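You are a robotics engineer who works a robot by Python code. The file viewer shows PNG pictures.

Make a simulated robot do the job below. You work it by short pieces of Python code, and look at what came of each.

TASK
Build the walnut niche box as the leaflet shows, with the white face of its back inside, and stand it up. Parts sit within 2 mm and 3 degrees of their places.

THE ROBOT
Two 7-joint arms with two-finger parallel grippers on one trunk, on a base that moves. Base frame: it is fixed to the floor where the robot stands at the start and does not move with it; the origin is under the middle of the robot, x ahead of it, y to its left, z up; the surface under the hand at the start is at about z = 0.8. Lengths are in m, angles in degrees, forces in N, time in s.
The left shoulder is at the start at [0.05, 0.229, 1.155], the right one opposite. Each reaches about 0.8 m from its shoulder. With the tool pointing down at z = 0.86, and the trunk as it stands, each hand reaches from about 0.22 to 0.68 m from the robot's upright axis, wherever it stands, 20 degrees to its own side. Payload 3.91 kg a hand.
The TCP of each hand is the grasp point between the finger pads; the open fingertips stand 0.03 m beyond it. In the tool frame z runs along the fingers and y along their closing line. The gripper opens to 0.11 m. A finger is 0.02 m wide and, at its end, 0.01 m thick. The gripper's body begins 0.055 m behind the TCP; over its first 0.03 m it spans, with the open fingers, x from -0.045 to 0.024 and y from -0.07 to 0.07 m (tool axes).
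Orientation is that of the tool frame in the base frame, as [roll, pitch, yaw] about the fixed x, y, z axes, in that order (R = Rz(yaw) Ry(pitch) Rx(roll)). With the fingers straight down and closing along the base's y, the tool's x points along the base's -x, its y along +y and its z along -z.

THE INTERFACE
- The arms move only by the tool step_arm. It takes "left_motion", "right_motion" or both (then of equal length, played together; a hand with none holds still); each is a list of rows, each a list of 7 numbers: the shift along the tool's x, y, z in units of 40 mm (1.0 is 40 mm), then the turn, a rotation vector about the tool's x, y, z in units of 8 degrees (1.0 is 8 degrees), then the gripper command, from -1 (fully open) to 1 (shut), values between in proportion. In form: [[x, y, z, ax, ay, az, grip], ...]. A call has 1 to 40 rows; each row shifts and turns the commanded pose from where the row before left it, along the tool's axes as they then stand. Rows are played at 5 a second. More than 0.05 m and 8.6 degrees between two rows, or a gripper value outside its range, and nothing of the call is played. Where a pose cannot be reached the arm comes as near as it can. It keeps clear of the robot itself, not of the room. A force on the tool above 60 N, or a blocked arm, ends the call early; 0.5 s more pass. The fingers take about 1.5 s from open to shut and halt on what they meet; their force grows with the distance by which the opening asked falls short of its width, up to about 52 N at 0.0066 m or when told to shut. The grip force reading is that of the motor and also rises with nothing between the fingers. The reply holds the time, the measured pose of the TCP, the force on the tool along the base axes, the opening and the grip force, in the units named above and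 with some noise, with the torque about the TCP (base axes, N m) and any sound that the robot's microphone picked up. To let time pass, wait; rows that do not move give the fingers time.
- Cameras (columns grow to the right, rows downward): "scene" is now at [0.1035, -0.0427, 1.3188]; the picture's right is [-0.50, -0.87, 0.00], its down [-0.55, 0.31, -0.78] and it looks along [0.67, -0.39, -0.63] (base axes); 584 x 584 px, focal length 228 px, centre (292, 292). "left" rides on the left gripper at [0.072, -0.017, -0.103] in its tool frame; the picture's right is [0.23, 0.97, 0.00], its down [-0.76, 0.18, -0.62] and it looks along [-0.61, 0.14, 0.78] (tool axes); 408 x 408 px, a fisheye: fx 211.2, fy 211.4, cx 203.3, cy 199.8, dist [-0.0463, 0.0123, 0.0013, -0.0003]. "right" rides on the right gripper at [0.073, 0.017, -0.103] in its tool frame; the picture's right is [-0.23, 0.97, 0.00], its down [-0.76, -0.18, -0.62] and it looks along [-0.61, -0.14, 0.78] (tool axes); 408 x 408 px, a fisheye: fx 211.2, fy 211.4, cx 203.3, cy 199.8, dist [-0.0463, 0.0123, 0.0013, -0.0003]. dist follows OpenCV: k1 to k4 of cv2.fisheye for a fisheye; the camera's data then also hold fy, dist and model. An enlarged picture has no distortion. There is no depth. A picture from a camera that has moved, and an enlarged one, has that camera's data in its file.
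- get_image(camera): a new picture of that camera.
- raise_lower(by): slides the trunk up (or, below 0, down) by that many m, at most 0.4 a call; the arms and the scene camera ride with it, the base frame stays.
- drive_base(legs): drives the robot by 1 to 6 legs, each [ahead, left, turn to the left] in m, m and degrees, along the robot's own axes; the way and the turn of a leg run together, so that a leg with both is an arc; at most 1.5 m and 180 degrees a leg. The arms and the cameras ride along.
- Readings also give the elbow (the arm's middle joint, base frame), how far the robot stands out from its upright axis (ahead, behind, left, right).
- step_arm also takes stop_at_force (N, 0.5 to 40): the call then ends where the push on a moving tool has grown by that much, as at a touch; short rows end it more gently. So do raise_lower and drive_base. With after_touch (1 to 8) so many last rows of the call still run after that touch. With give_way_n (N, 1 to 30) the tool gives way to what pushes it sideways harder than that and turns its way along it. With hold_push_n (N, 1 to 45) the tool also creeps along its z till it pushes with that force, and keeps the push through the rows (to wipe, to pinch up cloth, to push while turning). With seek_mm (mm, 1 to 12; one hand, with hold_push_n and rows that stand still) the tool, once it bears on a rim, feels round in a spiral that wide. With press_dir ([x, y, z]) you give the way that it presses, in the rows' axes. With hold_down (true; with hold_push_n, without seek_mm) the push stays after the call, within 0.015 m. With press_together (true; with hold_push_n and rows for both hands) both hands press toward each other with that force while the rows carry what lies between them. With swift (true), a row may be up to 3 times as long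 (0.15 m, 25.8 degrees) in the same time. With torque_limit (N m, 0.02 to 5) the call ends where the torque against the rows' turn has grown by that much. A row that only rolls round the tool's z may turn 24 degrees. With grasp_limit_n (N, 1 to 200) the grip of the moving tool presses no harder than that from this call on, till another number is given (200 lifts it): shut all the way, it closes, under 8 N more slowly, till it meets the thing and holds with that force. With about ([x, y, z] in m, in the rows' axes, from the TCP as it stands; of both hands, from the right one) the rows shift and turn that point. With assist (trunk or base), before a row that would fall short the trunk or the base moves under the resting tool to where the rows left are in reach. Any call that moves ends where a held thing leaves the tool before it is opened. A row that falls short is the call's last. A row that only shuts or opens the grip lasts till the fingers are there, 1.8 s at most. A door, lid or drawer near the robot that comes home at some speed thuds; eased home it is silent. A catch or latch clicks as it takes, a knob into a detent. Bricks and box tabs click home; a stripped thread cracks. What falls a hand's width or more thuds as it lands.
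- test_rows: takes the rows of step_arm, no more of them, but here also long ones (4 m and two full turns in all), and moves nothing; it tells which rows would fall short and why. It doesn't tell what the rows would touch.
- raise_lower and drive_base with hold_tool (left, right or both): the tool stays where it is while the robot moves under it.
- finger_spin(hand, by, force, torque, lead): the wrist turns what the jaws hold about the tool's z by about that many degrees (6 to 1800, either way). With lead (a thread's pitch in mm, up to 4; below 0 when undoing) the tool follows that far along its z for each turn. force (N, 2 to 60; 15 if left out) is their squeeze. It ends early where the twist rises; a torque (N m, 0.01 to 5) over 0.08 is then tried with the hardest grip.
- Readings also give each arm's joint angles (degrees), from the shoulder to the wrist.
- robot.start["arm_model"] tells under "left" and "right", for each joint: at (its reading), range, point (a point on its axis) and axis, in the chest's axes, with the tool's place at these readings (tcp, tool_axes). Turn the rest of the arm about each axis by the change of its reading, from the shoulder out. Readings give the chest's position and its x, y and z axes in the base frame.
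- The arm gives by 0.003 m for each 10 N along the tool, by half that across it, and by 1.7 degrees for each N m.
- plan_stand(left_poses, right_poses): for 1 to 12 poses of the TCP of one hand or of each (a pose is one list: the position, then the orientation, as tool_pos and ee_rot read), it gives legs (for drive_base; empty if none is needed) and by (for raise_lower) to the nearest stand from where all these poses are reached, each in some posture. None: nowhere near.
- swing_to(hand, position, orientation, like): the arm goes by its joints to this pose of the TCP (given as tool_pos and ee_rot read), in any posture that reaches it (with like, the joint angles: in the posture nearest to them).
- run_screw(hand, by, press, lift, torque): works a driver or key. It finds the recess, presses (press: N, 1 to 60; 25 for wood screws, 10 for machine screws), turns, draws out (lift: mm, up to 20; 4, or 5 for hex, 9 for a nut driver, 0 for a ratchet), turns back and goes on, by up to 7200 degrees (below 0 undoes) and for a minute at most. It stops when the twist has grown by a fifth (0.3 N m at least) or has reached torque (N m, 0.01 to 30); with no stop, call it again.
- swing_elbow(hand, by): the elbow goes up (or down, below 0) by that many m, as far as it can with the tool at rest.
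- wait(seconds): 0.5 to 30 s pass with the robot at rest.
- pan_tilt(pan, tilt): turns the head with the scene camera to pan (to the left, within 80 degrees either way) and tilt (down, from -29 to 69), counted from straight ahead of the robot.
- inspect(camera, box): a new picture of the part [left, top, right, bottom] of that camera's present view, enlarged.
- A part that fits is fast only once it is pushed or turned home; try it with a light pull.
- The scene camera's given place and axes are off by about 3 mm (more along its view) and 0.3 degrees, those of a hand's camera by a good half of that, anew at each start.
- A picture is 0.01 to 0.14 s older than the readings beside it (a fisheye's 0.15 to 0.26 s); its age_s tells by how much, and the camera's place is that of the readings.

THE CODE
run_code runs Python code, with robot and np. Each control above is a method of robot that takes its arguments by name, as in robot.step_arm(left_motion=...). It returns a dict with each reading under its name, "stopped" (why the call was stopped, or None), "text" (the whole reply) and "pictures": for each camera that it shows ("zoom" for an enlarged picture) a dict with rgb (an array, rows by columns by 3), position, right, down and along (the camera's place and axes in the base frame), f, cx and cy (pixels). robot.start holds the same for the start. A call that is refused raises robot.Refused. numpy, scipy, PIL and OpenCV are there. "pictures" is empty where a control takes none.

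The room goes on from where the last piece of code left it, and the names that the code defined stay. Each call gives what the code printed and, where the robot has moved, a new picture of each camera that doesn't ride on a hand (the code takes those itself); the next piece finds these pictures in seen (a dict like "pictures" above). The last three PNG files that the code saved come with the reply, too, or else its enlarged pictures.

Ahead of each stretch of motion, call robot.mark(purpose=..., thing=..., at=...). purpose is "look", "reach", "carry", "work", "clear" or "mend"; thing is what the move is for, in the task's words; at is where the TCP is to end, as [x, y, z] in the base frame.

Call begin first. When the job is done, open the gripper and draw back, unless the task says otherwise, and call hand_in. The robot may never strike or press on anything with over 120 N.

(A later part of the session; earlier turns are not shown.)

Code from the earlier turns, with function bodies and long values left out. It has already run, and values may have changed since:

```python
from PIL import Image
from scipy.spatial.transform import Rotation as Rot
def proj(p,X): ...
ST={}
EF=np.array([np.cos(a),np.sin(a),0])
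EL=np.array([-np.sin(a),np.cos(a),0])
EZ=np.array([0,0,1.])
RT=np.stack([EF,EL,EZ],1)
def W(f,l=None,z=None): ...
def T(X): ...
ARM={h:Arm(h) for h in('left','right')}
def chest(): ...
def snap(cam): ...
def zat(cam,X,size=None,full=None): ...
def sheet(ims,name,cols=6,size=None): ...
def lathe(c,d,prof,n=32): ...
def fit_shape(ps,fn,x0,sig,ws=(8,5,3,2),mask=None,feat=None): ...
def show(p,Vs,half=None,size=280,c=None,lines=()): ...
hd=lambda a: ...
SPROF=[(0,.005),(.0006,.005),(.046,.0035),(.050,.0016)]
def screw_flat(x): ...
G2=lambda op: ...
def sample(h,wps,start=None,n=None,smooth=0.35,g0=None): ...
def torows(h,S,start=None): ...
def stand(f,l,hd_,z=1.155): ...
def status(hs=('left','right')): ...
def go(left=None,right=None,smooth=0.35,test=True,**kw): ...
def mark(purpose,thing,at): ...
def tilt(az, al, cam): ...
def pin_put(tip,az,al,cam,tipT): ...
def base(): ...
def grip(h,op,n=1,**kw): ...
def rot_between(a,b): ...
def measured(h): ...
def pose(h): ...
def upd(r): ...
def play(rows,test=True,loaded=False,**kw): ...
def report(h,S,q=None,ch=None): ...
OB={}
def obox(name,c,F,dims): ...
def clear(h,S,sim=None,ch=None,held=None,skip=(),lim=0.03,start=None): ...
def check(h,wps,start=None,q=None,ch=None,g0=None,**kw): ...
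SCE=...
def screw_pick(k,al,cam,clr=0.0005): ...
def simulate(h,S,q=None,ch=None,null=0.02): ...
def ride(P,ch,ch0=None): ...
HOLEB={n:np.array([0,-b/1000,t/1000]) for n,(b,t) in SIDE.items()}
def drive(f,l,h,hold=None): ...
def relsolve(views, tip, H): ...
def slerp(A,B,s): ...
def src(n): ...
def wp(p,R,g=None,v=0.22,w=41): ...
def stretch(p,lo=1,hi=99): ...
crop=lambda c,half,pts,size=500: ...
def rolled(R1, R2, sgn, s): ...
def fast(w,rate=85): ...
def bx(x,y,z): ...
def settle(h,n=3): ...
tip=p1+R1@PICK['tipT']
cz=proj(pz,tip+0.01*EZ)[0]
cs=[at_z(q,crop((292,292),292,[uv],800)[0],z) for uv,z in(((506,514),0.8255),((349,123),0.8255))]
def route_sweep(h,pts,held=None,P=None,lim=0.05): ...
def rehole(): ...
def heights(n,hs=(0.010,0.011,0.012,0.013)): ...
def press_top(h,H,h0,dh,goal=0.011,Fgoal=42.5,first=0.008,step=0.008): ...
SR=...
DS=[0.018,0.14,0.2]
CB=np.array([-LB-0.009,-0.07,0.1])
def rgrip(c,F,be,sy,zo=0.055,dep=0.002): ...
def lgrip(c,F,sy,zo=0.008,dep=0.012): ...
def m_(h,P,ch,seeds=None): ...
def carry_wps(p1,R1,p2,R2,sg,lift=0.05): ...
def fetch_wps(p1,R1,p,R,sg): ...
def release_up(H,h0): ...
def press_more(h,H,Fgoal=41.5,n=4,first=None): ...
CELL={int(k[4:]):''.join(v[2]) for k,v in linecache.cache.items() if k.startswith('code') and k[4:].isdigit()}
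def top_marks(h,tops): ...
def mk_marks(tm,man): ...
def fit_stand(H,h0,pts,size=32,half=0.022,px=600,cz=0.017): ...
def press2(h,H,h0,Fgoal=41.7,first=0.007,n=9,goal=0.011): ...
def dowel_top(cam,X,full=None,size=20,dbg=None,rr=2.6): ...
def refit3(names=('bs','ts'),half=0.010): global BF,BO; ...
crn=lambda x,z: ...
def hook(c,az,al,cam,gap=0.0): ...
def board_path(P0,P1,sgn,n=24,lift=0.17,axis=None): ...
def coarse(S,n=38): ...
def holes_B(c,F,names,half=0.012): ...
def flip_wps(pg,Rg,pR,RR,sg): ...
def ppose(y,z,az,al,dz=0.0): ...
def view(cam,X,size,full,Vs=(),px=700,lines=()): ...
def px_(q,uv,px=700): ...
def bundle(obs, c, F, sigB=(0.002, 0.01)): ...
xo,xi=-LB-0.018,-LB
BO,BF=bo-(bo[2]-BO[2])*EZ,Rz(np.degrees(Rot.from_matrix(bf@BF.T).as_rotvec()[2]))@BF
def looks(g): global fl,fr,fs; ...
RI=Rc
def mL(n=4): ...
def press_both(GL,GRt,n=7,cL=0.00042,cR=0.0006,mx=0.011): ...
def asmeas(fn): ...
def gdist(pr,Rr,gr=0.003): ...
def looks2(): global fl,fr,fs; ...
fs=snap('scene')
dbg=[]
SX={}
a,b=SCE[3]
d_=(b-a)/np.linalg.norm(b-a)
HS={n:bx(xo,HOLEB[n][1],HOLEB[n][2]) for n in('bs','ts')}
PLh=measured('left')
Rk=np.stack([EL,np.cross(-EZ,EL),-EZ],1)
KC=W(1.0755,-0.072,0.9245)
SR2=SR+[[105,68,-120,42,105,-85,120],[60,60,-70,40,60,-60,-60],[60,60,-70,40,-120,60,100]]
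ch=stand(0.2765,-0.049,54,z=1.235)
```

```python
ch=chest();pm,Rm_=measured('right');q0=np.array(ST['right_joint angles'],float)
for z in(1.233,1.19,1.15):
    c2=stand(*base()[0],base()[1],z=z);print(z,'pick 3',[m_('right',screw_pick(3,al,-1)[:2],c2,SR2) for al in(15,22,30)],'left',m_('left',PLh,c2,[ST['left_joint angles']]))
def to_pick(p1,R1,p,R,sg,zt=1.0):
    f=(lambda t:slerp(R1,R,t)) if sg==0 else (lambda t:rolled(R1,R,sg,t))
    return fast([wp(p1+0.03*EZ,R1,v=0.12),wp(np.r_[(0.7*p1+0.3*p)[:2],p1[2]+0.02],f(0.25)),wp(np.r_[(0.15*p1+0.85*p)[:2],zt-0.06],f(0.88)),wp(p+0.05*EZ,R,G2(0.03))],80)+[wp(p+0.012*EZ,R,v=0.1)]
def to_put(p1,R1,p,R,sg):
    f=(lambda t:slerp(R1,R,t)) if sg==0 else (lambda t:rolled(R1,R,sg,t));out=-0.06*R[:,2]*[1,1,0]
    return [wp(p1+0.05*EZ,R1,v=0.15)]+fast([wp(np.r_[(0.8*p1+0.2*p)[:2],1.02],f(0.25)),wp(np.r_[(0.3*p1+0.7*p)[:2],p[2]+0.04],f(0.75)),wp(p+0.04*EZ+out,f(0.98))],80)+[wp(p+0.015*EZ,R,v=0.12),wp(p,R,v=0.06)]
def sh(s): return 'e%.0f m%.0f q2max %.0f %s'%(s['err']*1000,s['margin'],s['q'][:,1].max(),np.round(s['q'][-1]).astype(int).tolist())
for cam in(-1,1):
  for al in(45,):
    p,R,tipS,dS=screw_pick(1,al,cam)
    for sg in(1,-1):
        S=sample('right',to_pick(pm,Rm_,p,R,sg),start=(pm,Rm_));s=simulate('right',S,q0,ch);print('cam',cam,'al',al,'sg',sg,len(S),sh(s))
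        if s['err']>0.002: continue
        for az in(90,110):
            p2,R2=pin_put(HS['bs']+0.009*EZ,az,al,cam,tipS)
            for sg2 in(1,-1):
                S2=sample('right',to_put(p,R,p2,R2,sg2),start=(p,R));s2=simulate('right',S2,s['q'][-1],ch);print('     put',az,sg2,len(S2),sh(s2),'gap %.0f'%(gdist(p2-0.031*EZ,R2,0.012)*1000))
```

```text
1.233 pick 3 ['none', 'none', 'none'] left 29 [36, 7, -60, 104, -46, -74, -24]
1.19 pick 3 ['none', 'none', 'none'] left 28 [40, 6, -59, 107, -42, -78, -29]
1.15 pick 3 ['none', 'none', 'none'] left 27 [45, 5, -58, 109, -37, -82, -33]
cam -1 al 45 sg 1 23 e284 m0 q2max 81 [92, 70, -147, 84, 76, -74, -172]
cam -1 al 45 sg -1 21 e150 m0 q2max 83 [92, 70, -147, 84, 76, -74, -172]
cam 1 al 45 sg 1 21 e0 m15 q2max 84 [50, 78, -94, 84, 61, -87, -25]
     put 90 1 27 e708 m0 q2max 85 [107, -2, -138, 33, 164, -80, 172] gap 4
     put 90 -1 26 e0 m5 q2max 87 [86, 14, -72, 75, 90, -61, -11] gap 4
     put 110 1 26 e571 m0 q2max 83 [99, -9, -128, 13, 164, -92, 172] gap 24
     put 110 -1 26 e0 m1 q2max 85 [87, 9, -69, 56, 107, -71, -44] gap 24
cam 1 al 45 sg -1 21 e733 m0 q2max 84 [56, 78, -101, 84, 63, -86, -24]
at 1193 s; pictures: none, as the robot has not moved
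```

```python
for al in(45,52):
    p,R,tipS,dS=screw_pick(1,al,1);S=sample('right',to_pick(pm,Rm_,p,R,1),start=(pm,Rm_));s=simulate('right',S,q0,ch);print('al',al,sh(s));clear('right',S[3:],s,lim=0.04,skip=('apron',))
    if al==45: print(np.round(s['q'][::3]).astype(int).tolist())
    for az in(100,110,120):
        p2,R2=pin_put(HS['bs']+0.009*EZ,az,al,1,tipS)
        for vias in(((W(0.66,-0.40,0.95),0.3),(W(0.74,-0.15,1.12),0.65),(W(0.70,0.08,1.20),0.92)),((W(0.66,-0.45,0.95),0.45),(W(0.76,-0.2,1.10),0.8),(W(0.70,0.08,1.20),0.97))):
            w=[wp(p+0.05*EZ,R,v=0.15)]+fast([wp(X,rolled(R,R2,-1,t)) for X,t in vias],80)+[wp(p2+0.02*EZ,R2,v=0.15),wp(p2,R2,v=0.06)]
            S2=sample('right',w,start=(p,R));s2=simulate('right',S2,s['q'][-1],ch);print('     put',az,len(S2),sh(s2),'gap %.0f'%(gdist(p2-0.031*EZ,R2,0.012)*1000),np.round(s2['q'][:,5].min()),np.round(s2['q'][:,3].max()))
print(np.round(s2['q'][::3]).astype(int).tolist())
```

```text
al 45 e0 m15 q2max 84 [50, 78, -94, 84, 61, -87, -25]
right clear: finger-table 12@17
[[77, 40, -69, 102, 65, -62, -157], [81, 49, -67, 109, 75, -74, -141], [82, 65, -66, 116, 85, -87, -118], [77, 76, -73, 125, 73, -95, -86], [69, 83, -81, 119, 66, -100, -60], [61, 84, -87, 102, 66, -98, -40], [53, 81, -93, 87, 61, -90, -26]]
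     put 100 27 e0 m10 q2max 82 [86, 12, -71, 67, 99, -65, -28] gap 13 -105.0 91.0
     put 100 28 e0 m18 q2max 86 [87, 13, -72, 67, 101, -64, -28] gap 13 -97.0 90.0
     put 110 27 e0 m6 q2max 82 [87, 9, -70, 56, 108, -71, -44] gap 24 -109.0 90.0
     put 110 28 e0 m12 q2max 85 [88, 9, -72, 56, 109, -70, -44] gap 24 -103.0 89.0
     put 120 27 e0 m2 q2max 82 [89, 3, -71, 42, 114, -79, -60] gap 36 -113.0 90.0
     put 120 28 e0 m6 q2max 84 [89, 3, -71, 42, 115, -79, -60] gap 36 -109.0 89.0
al 52 e0 m9 q2max 81 [52, 73, -97, 80, 59, -92, -23]
right clear: finger-table 12@17, body-table 36@17
     put 100 27 e0 m6 q2max 79 [90, 9, -74, 62, 100, -70, -27] gap 21 -109.0 89.0
     put 100 28 e0 m15 q2max 84 [90, 9, -75, 62, 100, -70, -27] gap 21 -100.0 88.0
     put 110 27 e0 m4 q2max 78 [91, 5, -74, 52, 107, -75, -43] gap 26 -111.0 89.0
     put 110 28 e0 m11 q2max 82 [91, 6, -74, 52, 107, -75, -43] gap 26 -104.0 87.0
     put 120 27 e0 m1 q2max 78 [93, 0, -75, 39, 113, -82, -59] gap 39 -114.0 88.0
     put 120 28 e0 m6 q2max 81 [93, 0, -75, 39, 113, -82, -59] gap 39 -109.0 87.0
[[51, 73, -97, 80, 59, -92, -23], [61, 81, -89, 86, 71, -96, -47], [71, 76, -81, 76, 92, -104, -71], [79, 65, -77, 71, 101, -108, -72], [86, 52, -75, 62, 110, -108, -73], [89, 44, -73, 68, 115, -101, -62], [92, 31, -72, 65, 117, -93, -56], [93, 17, -73, 57, 115, -87, -54], [94, 2, -74, 41, 113, -84, -57], [93, 0, -75, 39, 113, -82, -59]]
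at 1193 s; pictures: none, as the robot has not moved
```

```python
AL=48;pS,RS,tipS,dS=screw_pick(1,AL,1);pm=np.mean([measured('right')[0] for i in range(3)],0);Rm_=pose('right')[1]
wr=[wp(pm+0.003*EZ,Rm_,v=0.07)]+to_pick(pm,Rm_,pS,RS,1);pl_=mL(5);wl=[wp(pl_+0.0003*EZ,RI,v=0.03,w=2)]
Sr=sample('right',wr);s=report('right',Sr);clear('right',Sr[4:],lim=0.04,skip=('apron',));Sl=sample('left',wl);Sl+=[Sl[-1]]*(len(Sr)-len(Sl))
mark('reach','screw',pS);r=play({'left':torows('left',Sl),'right':torows('right',Sr)},swift=True,loaded=True);upd(robot.wait(seconds=0.6));settle('right');status();print('off',np.round(T(pose('right')[0]-pS)*1000,1))
a,b=SCE[1];d=(b-a)/np.linalg.norm(b-a);pz=zat('right',(a+b)/2,size=110);ps=zat('scene',(a+b)/2,size=48)
sheet([show(q,[lathe(a,d,SPROF)],half=q['rgb'].shape[0]/2,size=600,c=[q['rgb'].shape[0]/2]*2) for q in(pz,ps)],'a.png')
```

```text
right n 24 err 0.0 margin 12 elbow z min 1.18 q end [54, 76, -99, 82, 61, -89, -24]
right clear: finger-table 12@19, finger-xB 21@0, finger-xtop 39@0
>>  stops so far: 1
left T [ 663.5  162.3 1090.9] z [ 0.912  0.41  -0.001] x [-0.41   0.912  0.002] F [-1.   2.5 -1.4] M [-0.11  0.06 -0.23] w 0.018 gf 51.8 q [27, 1, -51, 103, -52, -66, -31] el [0.27 0.25 0.97]
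right T [ 592.4 -517.9  841.7] z [-0.318 -0.674 -0.667] x [-0.28  -0.605  0.745] F [ 0.3 -0.3  0.1] M [-0.    0.05  0.  ] w 0.0301 gf 0.1 q [46, 78, -90, 84, 59, -90, -24] el [ 0.46 -0.48  1.18]
off [-2.8 -2.4 13.8]
at 1198 s; pictures: scene, a.png
```

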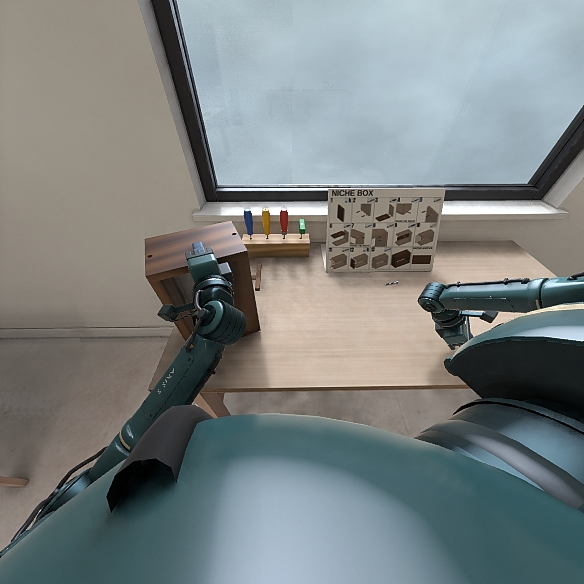

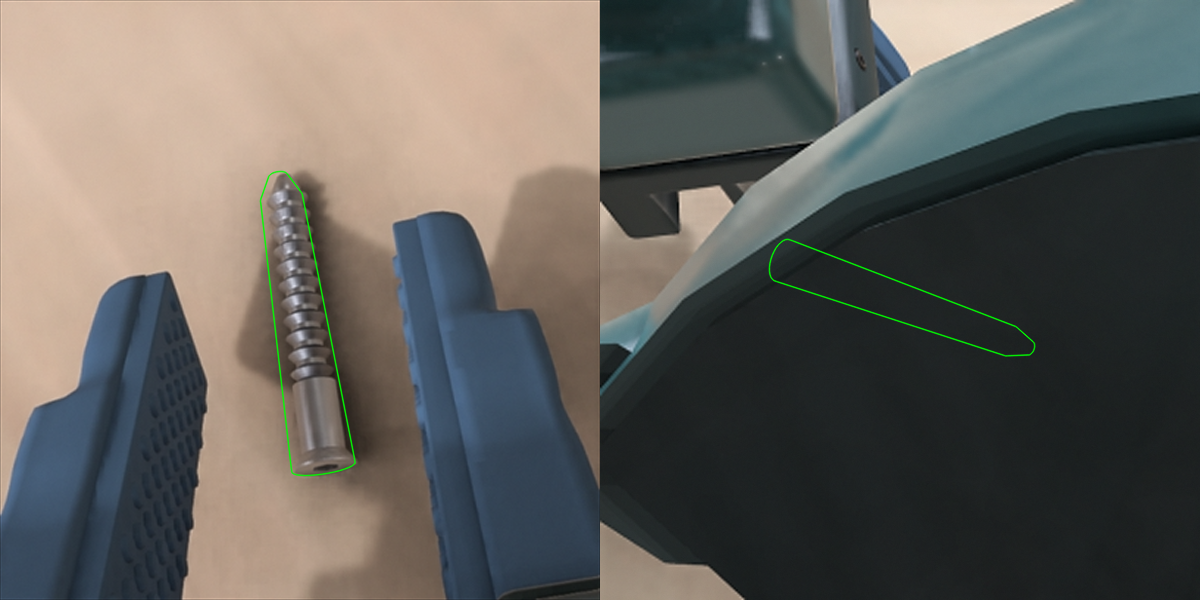

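```python
go(right=[wp(pS,RS,v=0.04)],smooth=0.2);print(np.round(T(ST['right_force']),1));grip('right',None,grasp_limit_n=200);status(['right'])
assert 0.004<ST['right_grip_width']<0.0095
p1,R1=pose('right');tipS=R1.T@(a+0.05*d-p1);tipS[1]=0;dS=R1.T@d;dS[1]=0;dS/=np.linalg.norm(dS)
def b_holes(names=('bs','ts'),half=0.012,dbg=None,upd_=True):
    global BO,BF
    full=snap('scene');o={}
    for n in names:
        X=bx(xo,HOLEB[n][1],HOLEB[n][2]);q=zat('scene',X,size=32,full=full);x,e=fit_shape([q],lambda x:lathe(X+W(x[0],x[1],0),EZ,[(0,.0055),(-.0001,.0055)]),[0,0],[.002,.002],ws=(12,8,4,2));o[n]=X+W(x[0],x[1],0);print(n,np.round(x*1000,1),round(e,2))
        if dbg is not None: dbg.append(show(q,[lathe(o[n],EZ,[(0,.0055)])],half=80,size=300))
    return o
dbg=[];HS=b_holes(dbg=dbg);sheet(dbg,'b.png');H=HS['bs']
R2=tilt(110,90-AL,-1);R2=rot_between(R2@dS,-EZ)@R2;p2=H+0.011*EZ-R2@tipS
w=[wp(p1+0.05*EZ,R1,v=0.15)]+fast([wp(X,rolled(R1,R2,-1,t)) for X,t in((W(0.66,-0.45,0.95),0.45),(W(0.76,-0.2,1.10),0.8),(W(0.72,0.06,1.205),0.97))],80)+[wp(p2+0.025*EZ,R2,v=0.15),wp(p2,R2,v=0.06)]
VS=lathe(tipS-0.05*dS,dS,SPROF);s=check('right',w,held=[VS],lim=0.04,skip=('apron',));S=sample('right',w);print([round(gdist(p_,R_,0.004)*1000) for p_,R_,g in S[-12:]]);print(robot.test_rows(right_motion=torows('right',S))['text'])
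```

```text
>>  stops so far: 1
[ 0.1  1.6 -0.4]
>>  stops so far: 1
right T [ 595.5 -515.2  827.6] z [-0.324 -0.672 -0.666] x [-0.286 -0.602  0.746] F [-0.1 -0.6  2.4] M [-0.02 -0.03  0.  ] w 0.0051 gf 51.9 q [45, 75, -90, 81, 59, -88, -24] el [ 0.46 -0.48  1.17]
bs [-0.5  0. ] 0.23
ts [ 0.1 -0.1] 0.24
right n 29 err 0.0 margin 10 elbow z min 1.17 q end [89, 8, -72, 58, 105, -74, -40]
right clear: held-table 9@0, finger-table 9@0, held-xB 11@28, held-xbot 29@28, finger-xB 38@28, body-table 39@0
[114, 97, 80, 69, 56, 52, 55, 71, 68, 59, 51, 48]
every row is in reach
at 1200 s; pictures: scene, b.png
```

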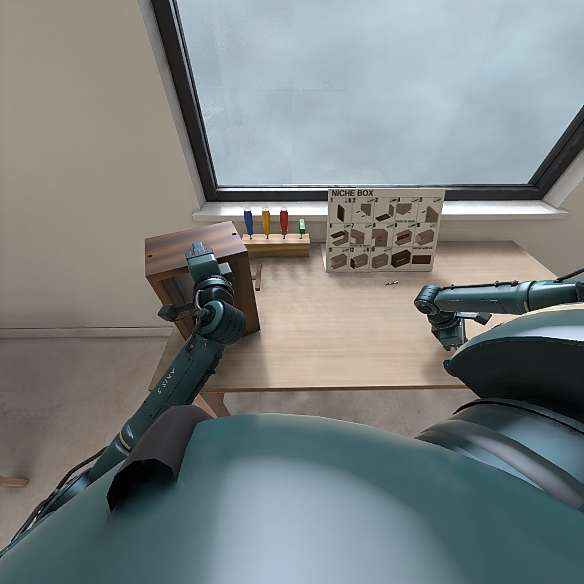

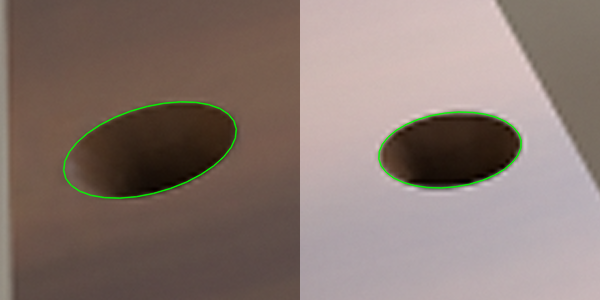

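```python
pz0=zat('right',(a+b)/2,size=110);i0=show(pz0,[lathe(p1+R1@(tipS-0.05*dS),R1@dS,SPROF)],half=pz0['rgb'].shape[0]/2,size=500,c=[pz0['rgb'].shape[0]/2]*2);Image.fromarray(i0).save('b.png')
mark('carry','screw',p2-0.032*EZ);go(right=w,swift=True,loaded=True);upd(robot.wait(seconds=0.8));settle('right');status();print('off',np.round(T(pose('right')[0]-p2)*1000,1))
def screw_pics(H):
    global ps,pz,tip,cs,cz
    p1,R1=pose('right');tip=p1+R1@tipS;d=R1@dS;ps=zat('scene',tip+0.012*EZ,size=48);pz=zat('right',tip+0.012*EZ,size=110);cs=proj(ps,tip+0.012*EZ)[0];cz=proj(pz,tip+0.012*EZ)[0]
    sheet([show(stretch(q),Vs,half=hf,size=500,c=c_) for Vs in([],[lathe(tip-0.05*d,d,SPROF),lathe(H,EZ,[(0,.0055)])]) for q,hf,c_ in((ps,150,cs),(pz,150,cz))],'a.png',cols=2)
screw_pics(H)
```

```text
>>  stops so far: 1
left T [ 663.5  162.3 1090.9] z [ 0.912  0.41  -0.001] x [-0.41   0.912  0.002] F [-1.5  2.2 -0.6] M [-0.1   0.07 -0.19] w 0.018 gf 51.7 q [27, 1, -51, 103, -52, -66, -31] el [0.27 0.25 0.97]
right T [ 659.1  245.3 1166.5] z [-0.215  0.605 -0.767] x [ 0.268 -0.718 -0.642] F [ 0.2  0.2 -1. ] M [-0.01 -0.03  0.  ] w 0.005 gf 51.5 q [87, 7, -67, 59, 100, -76, -39] el [ 0.59 -0.13  1.22]
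off [-3.6 -0.4 -0.5]
at 1207 s; pictures: scene, b.png, a.png
```

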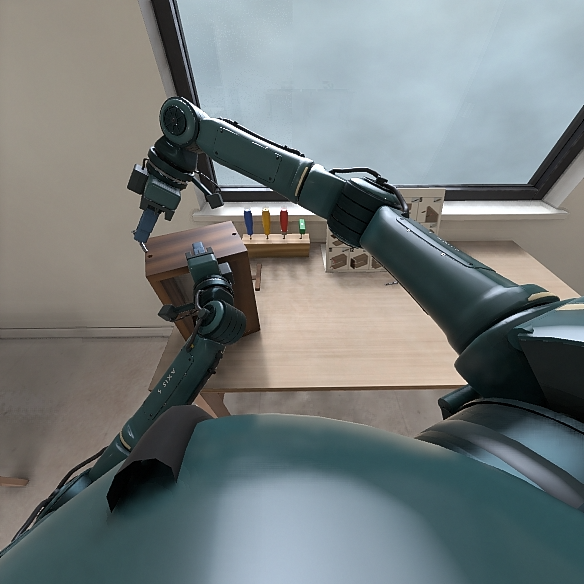

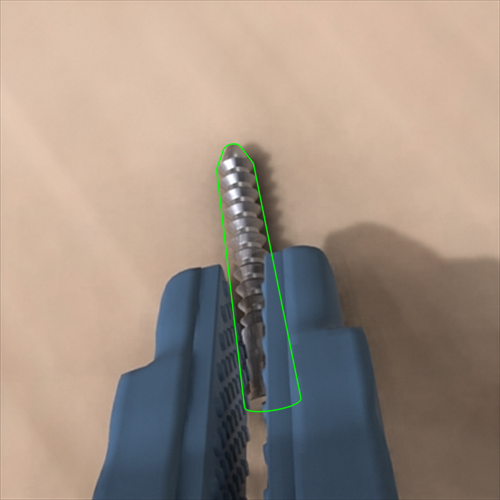

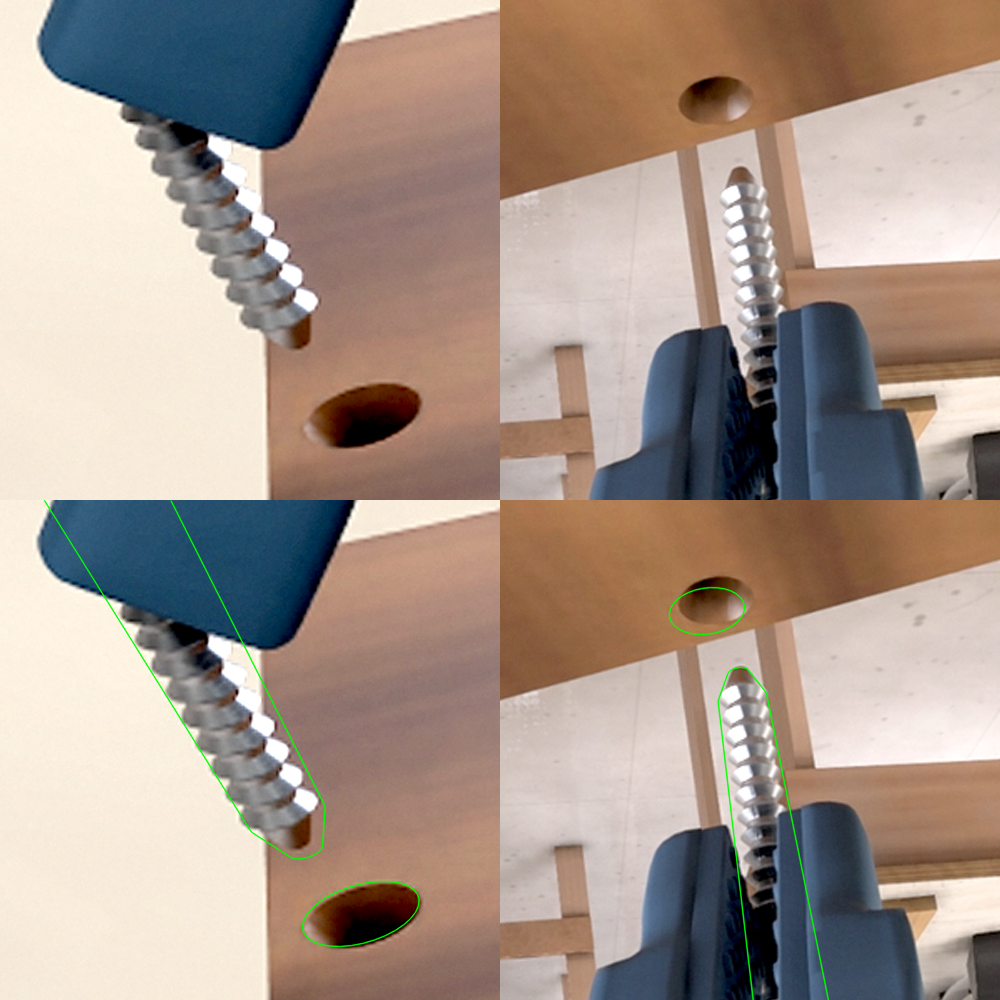

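```python
def screw_in(H,ts_,hs_,tz_,hz_):
    rel=relsolve([(ps,*crop(cs,150,[ts_,hs_])),(pz,*crop(cz,150,[tz_,hz_]))],tip,H);print('tip-H',np.round(T(rel)*1000,1));assert np.linalg.norm(rel[:2])<0.007 and 0.005<rel[2]<0.018
    p1,R1=pose('right');R2=rot_between(R1@dS,-EZ)@R1;p2=p1+R1@tipS-rel-R2@tipS;mark('work','screw',p2-0.020*EZ)
    go(right=[wp(p2+0.004*EZ,R2,v=0.03),wp(p2-0.012*EZ,R2,v=0.025)],smooth=0.1,stop_at_force=6,loaded=True);print(np.round(T(ST['right_force']),1))
    if not ST['stopped']: go(right=[wp(p2-0.0245*EZ,R2,v=0.015)],smooth=0,stop_at_force=8,loaded=True)
    status(['right']);print(np.round(T(measured('right')[0]-p2)*1000,1))
    q=zat('scene',H+0.015*EZ,size=48);sheet([show(q,[lathe(H+0.0295*EZ,-EZ,SPROF)],half=200,size=500,c=(292,292))],'a.png')
screw_in(H,(295,341),(363,415),(240,171),(216,101))
```

```text
residual mm [ 0.04  0.05 -0.01  0.08]
tip-H [-2.2  1.  10.8]
>>  stops so far: 1
[ 0.7 -0.3 -1.2]
>>  stops so far: 1
right T [ 661.7  244.3 1131.1] z [-0.221  0.604 -0.765] x [ 0.263 -0.719 -0.644] F [-1.  -2.3  4.1] M [-0.01  0.09  0.08] w 0.005 gf 51.7 q [84, 8, -68, 60, 99, -74, -41] el [ 0.59 -0.14  1.21]
[  0.3  -0.3 -20.7]
at 1210 s; pictures: scene, a.png
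```

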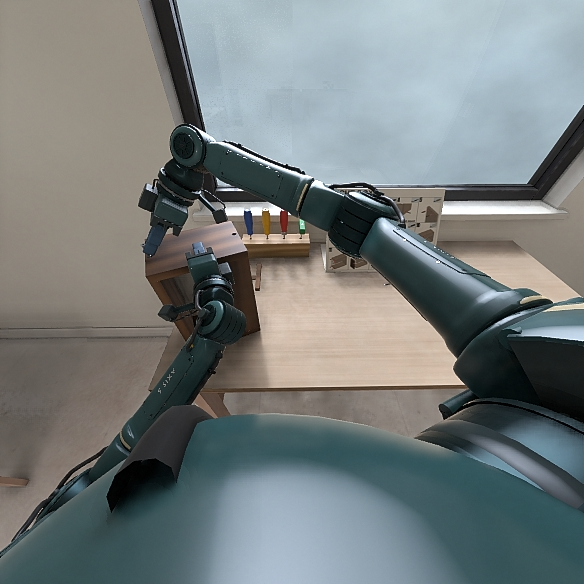

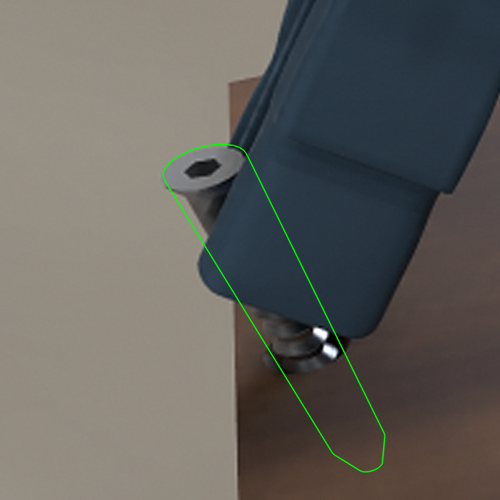

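```python
obox('s_bs',HS['bs']+0.015*EZ,RT,[.01,.01,.03]);print(OB['leaflet'][1].T@RT if False else np.round(RT.T@OB['leaflet'][1],2).T.tolist())
pm,Rm_=measured('right');q0=np.array(ST['right_joint angles'],float);b0=(*base()[0],base()[1]);zt=chest()[0][2];M3=(0.2765,-0.049,54)
def hold_sim(h,P,q,b0,b1,z0,z1=None,n=12):
    out=[];e=0;m=999
    for t in np.linspace(0,1,n+1)[1:]:
        c2=stand(*(np.array(b0)*(1-t)+t*np.array(b1)),z=z0 if z1 is None else z0+(z1-z0)*t);s=simulate(h,[(*P,1.0)],q,c2);q=s['q'][-1];e=max(e,s['err']);m=min(m,s['margin'])
    return q,e,m
chM=stand(*M3,z=zt);qL,e,m=hold_sim('left',pose('left'),ST['left_joint angles'],b0,M3,zt);print('left',np.round(qL),e,m)
for cam in(-1,1):
    p,R,tS,dS_=screw_pick(3,30,cam);P1=(W(0.80,-0.20,1.08),rolled(Rm_,R,1,0.6) if cam>0 else slerp(Rm_,R,0.6))
    w=[wp(pm-0.05*Rm_[:,2],Rm_,v=0.12),wp(W(0.73,0.06,1.19),slerp(Rm_,P1[1],0.3)),wp(*P1)];s=simulate('right',sample('right',w,start=(pm,Rm_)),q0,chest());q1,e,m=hold_sim('right',P1,s['q'][-1],b0,M3,zt);print('cam',cam,sh(s),'held',np.round(q1).astype(int).tolist(),round(e*1000),round(m))
    w=[wp(p+0.08*EZ-0.02*EF,R,G2(0.03)),wp(p,R)];S=sample('right',w,start=P1);s=simulate('right',S,q1,chM);print('  pick',sh(s));clear('right',S,s,chM,lim=0.06,skip=('apron','table'))
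    for az in(100,115,135):
        p2,R2=pin_put(HS['ts']+0.009*EZ,az,30,cam,tS)
        for sg in(1,-1):
            w=[wp(p+0.05*EZ,R,v=0.15)]+fast([wp(X,rolled(R,R2,sg,t)) for X,t in((W(0.85,-0.3,1.0),0.3),(W(0.83,-0.1,1.14),0.7),(p2+0.03*EZ-0.04*hd(az),0.97))],80)+[wp(p2,R2),wp(p2-0.03*EZ,R2)];s2=simulate('right',sample('right',w,start=(p,R)),s['q'][-1],chM)
            if s2['err']>0.002: continue
            Rk_=Rk;w=[wp(p2-0.03*EZ-0.06*R2[:,2],R2),wp(W(0.92,-0.02,1.10),slerp(R2,Rk,0.55)),wp(KC+W(-0.045,-0.012,0.11),Rk),wp(KC+0.004*EZ,Rk)];s3=simulate('right',sample('right',w,start=(p2-0.03*EZ,R2)),s2['q'][-1],chM)
            print('    put',az,sg,sh(s2),'| key',sh(s3))
```

```text
[[0.49, -0.0, 0.87], [0.0, 1.0, 0.0], [-0.87, -0.0, 0.49]]
left [ 28.  -6. -73. 106. -44. -60. -32.] 7.671067431432415e-08 17.09550961833535
cam -1 e0 m22 q2max 58 [75, 58, -64, 62, 111, -93, -79] held [67, 135, -85, 112, 136, -68, -86] 0 12
  pick e0 m0 q2max 135 [140, 119, -146, 25, 112, -87, -136]
right clear: body-leaflet 30@10, finger-leaflet 38@10
    put 100 1 e0 m6 q2max 131 [58, 108, -67, 131, 136, -26, 128] | key e0 m13 q2max 116 [60, 58, -49, 29, 70, -84, 111]
    put 115 1 e0 m6 q2max 128 [68, 101, -74, 120, 144, -45, 113] | key e0 m17 q2max 106 [65, 59, -64, 29, 80, -81, 112]
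    put 135 1 e0 m6 q2max 125 [71, 89, -74, 106, 147, -67, 101] | key e0 m16 q2max 93 [68, 60, -73, 29, 87, -79, 112]
cam 1 e0 m24 q2max 59 [80, 59, -72, 62, 114, -91, 28] held [73, 135, -86, 112, 133, -71, 25] 0 12
  pick e0 m0 q2max 135 [140, 119, -146, 25, 112, -87, 44]
right clear: body-leaflet 30@12, finger-leaflet 38@12
    put 100 -1 e0 m6 q2max 134 [117, 108, -115, 131, 113, -41, -33] | key e326 m0 q2max 116 [69, 62, -77, 32, 90, -78, -172]
    put 115 -1 e0 m6 q2max 131 [119, 102, -118, 120, 132, -52, -57] | key e326 m0 q2max 106 [69, 62, -77, 32, 90, -78, -172]
    put 135 -1 e0 m6 q2max 128 [111, 89, -114, 106, 148, -67, -79] | key e326 m0 q2max 91 [69, 62, -77, 32, 90, -78, -172]
at 1210 s; pictures: none, as the robot has not moved
```

```python
def swivel(h,P,q,ch,by):
    c,C=ch;A=ARM[h];q=np.array(q,float);ez=lambda q:(c+C@A.fk(q)[2][3])[2];z0=ez(q)
    def f(q):
        p,R=A.fk(q)[:2];return p,R
    for i in range(120):
        p0,R0=f(q);J=np.stack([np.r_[f(q+e*0.1)[0]-p0,Rot.from_matrix(f(q+e*0.1)[1]@R0.T).as_rotvec()] for e in np.eye(7)],1);n=np.linalg.svd(J)[2][-1]
        if (ez(q+n)-ez(q))*by<0: n=-n
        q1,e=A.ik(C.T@(P[0]-c),C.T@P[1],q+1.5*n,it=10,null=0)
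        if e>0.0005 or A.margin(q1).min()<5 or (ez(q1)-ez(q))*np.sign(by)<1e-5: break
        q=q1
        if abs(ez(q)-z0)>abs(by): break
    return q,ez(q)
p,R,tS,dS_=screw_pick(3,30,-1);chG=chest()
def rest_chain(P1,q1,tag_):
    w=[wp(p+0.07*EZ-0.02*EF,R,G2(0.03)),wp(p,R)];S=sample('right',w,start=P1);s=simulate('right',S,q1,chM);print(tag_,np.round(q1).astype(int).tolist(),'| pick',sh(s))
    p2,R2=pin_put(HS['ts']+0.009*EZ,125,30,-1,tS)
    w=[wp(p+0.05*EZ,R,v=0.15)]+fast([wp(X,rolled(R,R2,1,t)) for X,t in((W(0.88,-0.25,0.98),0.3),(W(0.86,-0.05,1.12),0.7),(p2+0.03*EZ-0.04*hd(125),0.97))],80)+[wp(p2,R2),wp(p2-0.03*EZ,R2)];s2=simulate('right',sample('right',w,start=(p,R)),s['q'][-1],chM);print('      put',sh(s2))
for X in(W(0.80,-0.30,0.93),W(0.82,-0.25,0.93),W(0.76,-0.36,0.92)):
    P1=(X,slerp(Rm_,R,0.9));w=[wp(pm-0.05*Rm_[:,2],Rm_,v=0.12),wp(W(0.74,0.03,1.18),slerp(Rm_,P1[1],0.3)),wp(*P1)];s=simulate('right',sample('right',w,start=(pm,Rm_)),q0,chG);print(np.round(T(X),2),sh(s),'elbow',round(s['elbow'][-1][2],2))
    q1,e,m=hold_sim('right',P1,s['q'][-1],b0,M3,zt);rest_chain(P1,q1,'  hold')
    q2_,z_=swivel('right',P1,q1,chM,-0.15);rest_chain(P1,q2_,'  hold+swing %.2f'%z_)
for X in(W(0.88,-0.30,0.97),W(0.86,-0.40,0.95)):
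    P1=(X,slerp(Rm_,R,0.9));Pg=ride(P1,chM,chG);w=[wp(pm-0.05*Rm_[:,2],Rm_,v=0.12),wp(W(0.72,0.0,1.18),slerp(Rm_,Pg[1],0.3)),wp(*Pg)];s=simulate('right',sample('right',w,start=(pm,Rm_)),q0,chG);print('ride',np.round(T(Pg[0]),2),sh(s));rest_chain(P1,s['q'][-1],'  ride')
```

```text
[ 0.8  -0.3   0.93] e0 m28 q2max 62 [60, 59, -65, 47, 111, -83, -101] elbow 1.16
  hold [52, 124, -112, 96, 159, -49, -127] | pick e0 m6 q2max 124 [141, 120, -141, 25, 106, -88, -135]
      put e0 m10 q2max 124 [90, 95, -92, 113, 144, -57, 108]
  hold+swing 1.17 [104, 140, -115, 96, 109, -77, -97] | pick e0 m4 q2max 139 [141, 120, -143, 25, 107, -88, -135]
      put e0 m9 q2max 124 [88, 95, -91, 113, 145, -57, 108]
[ 0.82 -0.25  0.93] e0 m28 q2max 55 [63, 52, -65, 43, 108, -83, -97] elbow 1.15
  hold [47, 120, -104, 98, 158, -44, -119] | pick e0 m6 q2max 124 [142, 120, -141, 25, 106, -88, -135]
      put e0 m10 q2max 124 [90, 95, -92, 113, 144, -57, 108]
  hold+swing 1.17 [105, 134, -118, 98, 109, -72, -89] | pick e0 m4 q2max 134 [141, 120, -143, 25, 108, -88, -136]
      put e0 m8 q2max 124 [88, 95, -91, 113, 145, -57, 108]
[ 0.76 -0.36  0.92] e0 m28 q2max 71 [52, 69, -65, 53, 117, -81, -106] elbow 1.17
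  hold [59, 129, -123, 92, 158, -53, -135] | pick e0 m7 q2max 129 [142, 120, -140, 25, 103, -89, -135]
      put e0 m11 q2max 125 [91, 95, -94, 113, 144, -57, 108]
  hold+swing 1.23 [89, 142, -119, 92, 123, -69, -113] | pick e0 m1 q2max 140 [140, 119, -146, 25, 112, -87, -136]
      put e0 m6 q2max 123 [85, 95, -88, 113, 145, -57, 108]
ride [1.03 0.11 0.97] e259 m0 q2max 38 [82, 4, -73, 2, 101, -86, -115]
  ride [82, 4, -73, 2, 101, -86, -115] | pick e1745 m0 q2max 147 [170, 147, 130, 2, 146, -115, -172]
      put e1222 m0 q2max 147 [170, 147, 89, 2, 152, -115, -101]
ride [1.06 0.02 0.95] e279 m15 q2max 38 [78, 20, -68, 22, 94, -86, -112]
  ride [78, 20, -68, 22, 94, -86, -112] | pick e0 m2 q2max 124 [141, 120, -142, 25, 106, -88, -135]
      put e0 m10 q2max 124 [89, 95, -92, 113, 144, -57, 108]
at 1210 s; pictures: none, as the robot has not moved
```

```python
for S1 in((0.25,-0.07,21.5),(0.265,-0.06,25),(0.27,-0.08,30),(0.25,-0.11,21.5),(0.27,-0.07,21.5)):
    c1=stand(*S1,z=zt);qL,e,m=hold_sim('left',pose('left'),ST['left_joint angles'],b0,S1,zt);qL2,e2,m2=hold_sim('left',pose('left'),qL,S1,M3,zt);print('==',S1,'left',np.round(qL).astype(int).tolist(),round(m),round(m2))
    P1=(W(0.84,-0.33,0.97),slerp(Rm_,R,0.9));Pg=ride(P1,chG,c1);w=[wp(pm-0.05*Rm_[:,2],Rm_,v=0.12),wp(W(0.72,0.02,1.18),slerp(Rm_,Pg[1],0.3)),wp(*Pg)];s=simulate('right',sample('right',w,start=(pm,Rm_)),q0,chG);print('  ride',np.round(T(Pg[0]),2),sh(s))
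    w=[wp(p+0.06*EZ-0.01*EF,R,G2(0.03)),wp(p,R)];S=sample('right',w,start=P1);s=simulate('right',S,s['q'][-1],c1);print('  pick',sh(s))
    for az in(110,125):
        p2,R2=pin_put(HS['ts']+0.009*EZ,az,30,-1,tS)
        w=[wp(p+0.05*EZ,R,v=0.15)]+fast([wp(X,rolled(R,R2,1,t)) for X,t in((W(0.85,-0.28,0.98),0.3),(W(0.83,-0.08,1.12),0.7),(p2+0.03*EZ-0.04*hd(az),0.97))],80)+[wp(p2,R2),wp(p2-0.03*EZ,R2)];s2=simulate('right',sample('right',w,start=(p,R)),s['q'][-1],c1)
        P2=(W(0.87,0.0,1.10),slerp(R2,Rk,0.6));s3=simulate('right',sample('right',[wp(p2-0.03*EZ-0.06*R2[:,2],R2),wp(*P2)],start=(p2-0.03*EZ,R2)),s2['q'][-1],c1);q3,e,m=hold_sim('right',P2,s3['q'][-1],S1,M3,zt)
        s4=simulate('right',sample('right',[wp(KC+W(-0.045,-0.012,0.11),Rk),wp(KC+0.004*EZ,Rk)],start=P2),q3,chM);print('     put',az,sh(s2),'| held',np.round(q3).astype(int).tolist(),round(m),'| key',sh(s4))
```

```text
== (0.25, -0.07, 21.5) left [18, 15, -52, 124, -50, -71, -33] 20 17
  ride [ 0.75 -0.29  0.97] e0 m29 q2max 73 [57, 73, -65, 72, 115, -79, -89]
  pick e19 m11 q2max 73 [50, 48, -34, 16, 85, -87, -125]
     put 110 e1813 m0 q2max 47 [170, -23, -24, 2, 89, -109, -172] | held [170, -23, -57, 2, 81, -104, -172] 0 | key e1381 m0 q2max -23 [170, -23, -79, 2, 79, -98, -172]
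     put 125 e1794 m0 q2max 47 [170, -23, -23, 2, 89, -110, -172] | held [170, -23, -56, 2, 81, -105, -172] 0 | key e1378 m0 q2max -23 [170, -23, -77, 2, 79, -98, -172]
== (0.265, -0.06, 25) left [19, 12, -56, 124, -51, -71, -34] 20 17
  ride [ 0.72 -0.34  0.97] e0 m29 q2max 83 [52, 83, -66, 78, 121, -74, -92]
  pick e0 m6 q2max 83 [52, 52, -67, 8, 120, -86, -132]
     put 110 e0 m17 q2max 76 [76, 48, -73, 97, 124, -52, 129] | held [89, 95, -83, 105, 107, -78, 145] 26 | key e0 m27 q2max 95 [73, 60, -87, 29, 96, -77, 112]
     put 125 e0 m17 q2max 74 [77, 41, -73, 83, 133, -69, 113] | held [90, 93, -83, 101, 110, -82, 139] 32 | key e0 m27 q2max 93 [73, 60, -88, 29, 97, -76, 112]
== (0.27, -0.08, 30) left [21, 12, -57, 122, -48, -67, -34] 22 17
  ride [ 0.69 -0.36  0.97] e0 m30 q2max 92 [50, 92, -70, 85, 126, -68, -92]
  pick e0 m29 q2max 91 [41, 69, -73, 36, 135, -74, -123]
     put 110 e0 m30 q2max 85 [74, 53, -72, 101, 121, -49, 133] | held [87, 95, -80, 105, 108, -78, 145] 25 | key e0 m27 q2max 95 [72, 60, -85, 29, 95, -77, 112]
     put 125 e0 m30 q2max 83 [76, 46, -71, 88, 132, -66, 116] | held [88, 93, -81, 101, 111, -81, 139] 32 | key e0 m26 q2max 93 [72, 60, -86, 29, 96, -77, 112]
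== (0.25, -0.11, 21.5) left [18, 21, -47, 125, -45, -67, -32] 19 17
  ride [ 0.75 -0.25  0.97] e0 m29 q2max 71 [58, 71, -65, 76, 113, -77, -84]
  pick e0 m12 q2max 70 [56, 46, -66, 14, 113, -83, -124]
     put 110 e0 m19 q2max 64 [79, 33, -76, 83, 124, -53, 127] | held [94, 95, -87, 105, 107, -79, 145] 26 | key e0 m27 q2max 95 [74, 60, -91, 29, 99, -76, 112]
     put 125 e0 m19 q2max 62 [80, 25, -74, 66, 132, -72, 110] | held [92, 93, -86, 101, 110, -82, 139] 32 | key e0 m27 q2max 93 [74, 60, -90, 29, 98, -76, 112]
== (0.27, -0.07, 21.5) left [16, 16, -53, 128, -52, -72, -34] 16 17
  ride [ 0.73 -0.29  0.97] e0 m29 q2max 77 [54, 77, -65, 78, 116, -76, -88]
  pick e0 m15 q2max 77 [52, 51, -66, 17, 116, -83, -126]
     put 110 e0 m21 q2max 70 [78, 41, -75, 94, 124, -52, 129] | held [93, 95, -86, 105, 107, -78, 145] 26 | key e0 m27 q2max 95 [74, 60, -90, 29, 98, -76, 112]
     put 125 e0 m21 q2max 68 [79, 34, -74, 79, 133, -69, 112] | held [92, 93, -85, 101, 110, -82, 139] 33 | key e0 m27 q2max 93 [74, 60, -90, 29, 98, -76, 112]
at 1210 s; pictures: none, as the robot has not moved
```

```python
S1=(0.262,-0.095,26);c1=stand(*S1,z=zt);pS,RS,tipS,dS=screw_pick(3,30,-1);pc,Rc=pose('right');pm=np.mean([measured('right')[0] for i in range(3)],0)
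P1=(W(0.855,-0.36,0.96),slerp(Rc,RS,0.9));Pg=ride(P1,chG,c1)
w=[wp(pm-0.05*Rc[:,2]+0.01*EZ,Rc,v=0.12),wp(W(0.73,0.06,1.20),slerp(Rc,Pg[1],0.25)),wp(W(0.74,-0.12,1.13),slerp(Rc,Pg[1],0.6)),wp(*Pg,G2(0.03))]
S=sample('right',w,g0=G2(0.025));s=report('right',S);clear('right',S[1:],s,lim=0.05);print([round(gdist(p_,R_,0.025)*1000) for p_,R_,g in S[:10]]);route_sweep('right',[S1],P=Pg,lim=0.08);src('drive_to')
mark('clear','screw',w[0]['p']);grip('right',0.025)
mark('reach','screw',pS);go(right=w,loaded=True);settle('right');status()
```

```text
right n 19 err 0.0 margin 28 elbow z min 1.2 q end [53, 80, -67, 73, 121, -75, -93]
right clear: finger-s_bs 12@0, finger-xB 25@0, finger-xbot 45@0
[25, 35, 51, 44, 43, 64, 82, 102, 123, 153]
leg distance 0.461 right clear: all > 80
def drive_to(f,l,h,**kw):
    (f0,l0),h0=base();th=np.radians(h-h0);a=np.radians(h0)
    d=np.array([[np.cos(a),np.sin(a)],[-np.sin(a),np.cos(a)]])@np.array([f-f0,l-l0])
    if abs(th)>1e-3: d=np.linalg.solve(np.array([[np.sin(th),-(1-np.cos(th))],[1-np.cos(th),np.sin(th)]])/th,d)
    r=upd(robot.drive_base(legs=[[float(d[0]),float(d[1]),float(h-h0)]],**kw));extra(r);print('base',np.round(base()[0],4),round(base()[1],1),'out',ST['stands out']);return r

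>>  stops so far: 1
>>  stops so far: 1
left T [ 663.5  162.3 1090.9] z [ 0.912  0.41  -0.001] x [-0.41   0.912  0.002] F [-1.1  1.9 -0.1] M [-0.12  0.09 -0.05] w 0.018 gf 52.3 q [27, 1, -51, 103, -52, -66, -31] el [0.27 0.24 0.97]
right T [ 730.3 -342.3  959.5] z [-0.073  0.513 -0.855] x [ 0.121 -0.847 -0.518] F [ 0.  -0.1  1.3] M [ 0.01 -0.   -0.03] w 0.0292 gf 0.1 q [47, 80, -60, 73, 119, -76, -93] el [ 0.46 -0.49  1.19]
at 1215 s; pictures: scene
```

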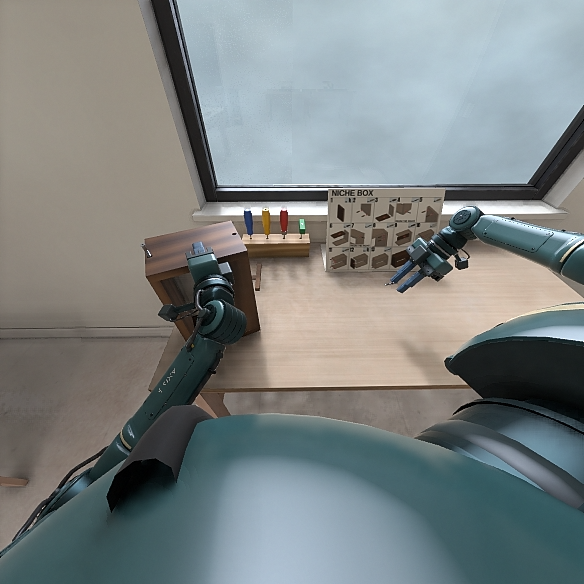

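```python
r=drive(*S1,hold='left');settle('right');print(r['stopped']);status();print('left moved',np.round(T(mL()-pl_)*1000,1))
fs=snap('scene');a,b=SCE[3];d=(b-a)/np.linalg.norm(b-a);pz=zat('right',(a+b)/2,size=70);ps=zat('scene',(a+b)/2,size=48,full=fs)
dbg=[show(q,[lathe(a,d,SPROF)],size=500) for q in(pz,ps)]
q=zat('scene',HS['bs'],size=48,full=fs);dbg.append(show(q,[lathe(HS['bs']+0.0295*EZ,-EZ,SPROF)],size=500));sheet(dbg,'a.png')
```

```text
>>  stops so far: 1
base [ 0.2575 -0.096 ] 26.2 out [0.507, 0.295, 0.361, 0.646]
None
left T [ 662.7  161.9 1090.1] z [0.909 0.416 0.002] x [-0.416  0.909 -0.001] F [-1.9  3.9  1.6] M [-0.06  0.26 -0.52] w 0.018 gf 52.1 q [18, 15, -50, 123, -47, -65, -35] el [0.27 0.23 0.95]
right T [ 854.4 -360.2  960.7] z [-0.115  0.506 -0.855] x [ 0.189 -0.834 -0.519] F [-0.2  0.  -0.2] M [ 0.01  0.03 -0.02] w 0.0292 gf 0.1 q [47, 80, -60, 73, 119, -76, -93] el [ 0.59 -0.53  1.19]
left moved [-0.8 -0.4 -0.5]
at 1218 s; pictures: scene, a.png
```

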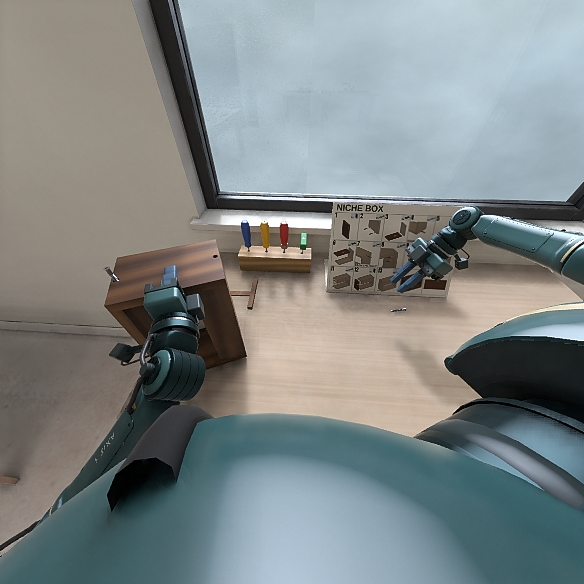

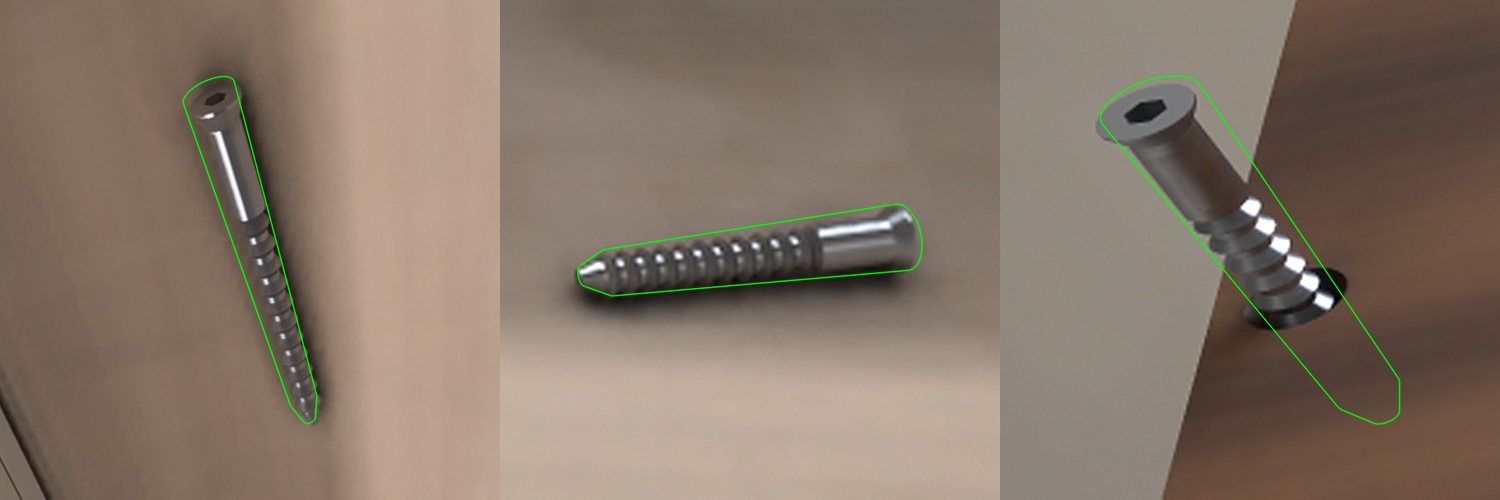

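```python
w=[wp(pS+0.06*EZ-0.005*EF,RS),wp(pS+0.011*EZ,RS,v=0.1)];S=sample('right',w+[wp(pS,RS)]);s=report('right',S);clear('right',S,s,lim=0.05,skip=('apron','table'))
go(right=w,loaded=True);upd(robot.wait(seconds=0.5));settle('right');status(['right']);print('off',np.round(T(pose('right')[0]-pS)*1000,1))
pz=zat('right',(a+b)/2,size=110);ps=zat('scene',(a+b)/2,size=48)
sheet([show(q,[lathe(a,d,SPROF)],half=q['rgb'].shape[0]/2,size=600,c=[q['rgb'].shape[0]/2]*2) for q in(pz,ps)],'a.png')
```

```text
right n 7 err 0.0 margin 31 elbow z min 1.12 q end [43, 61, -60, 33, 118, -78, -118]
right clear: body-leaflet 30@6, finger-leaflet 38@6
>>  stops so far: 1
right T [ 880.7 -427.6  842.3] z [-0.103  0.491 -0.865] x [ 0.173 -0.848 -0.502] F [0.  0.2 0.5] M [ 0.    0.   -0.01] w 0.0292 gf 0.1 q [43, 62, -59, 34, 117, -79, -117] el [ 0.63 -0.47  1.13]
off [ 0.2 -1.8 10.9]
at 1221 s; pictures: scene, a.png
```

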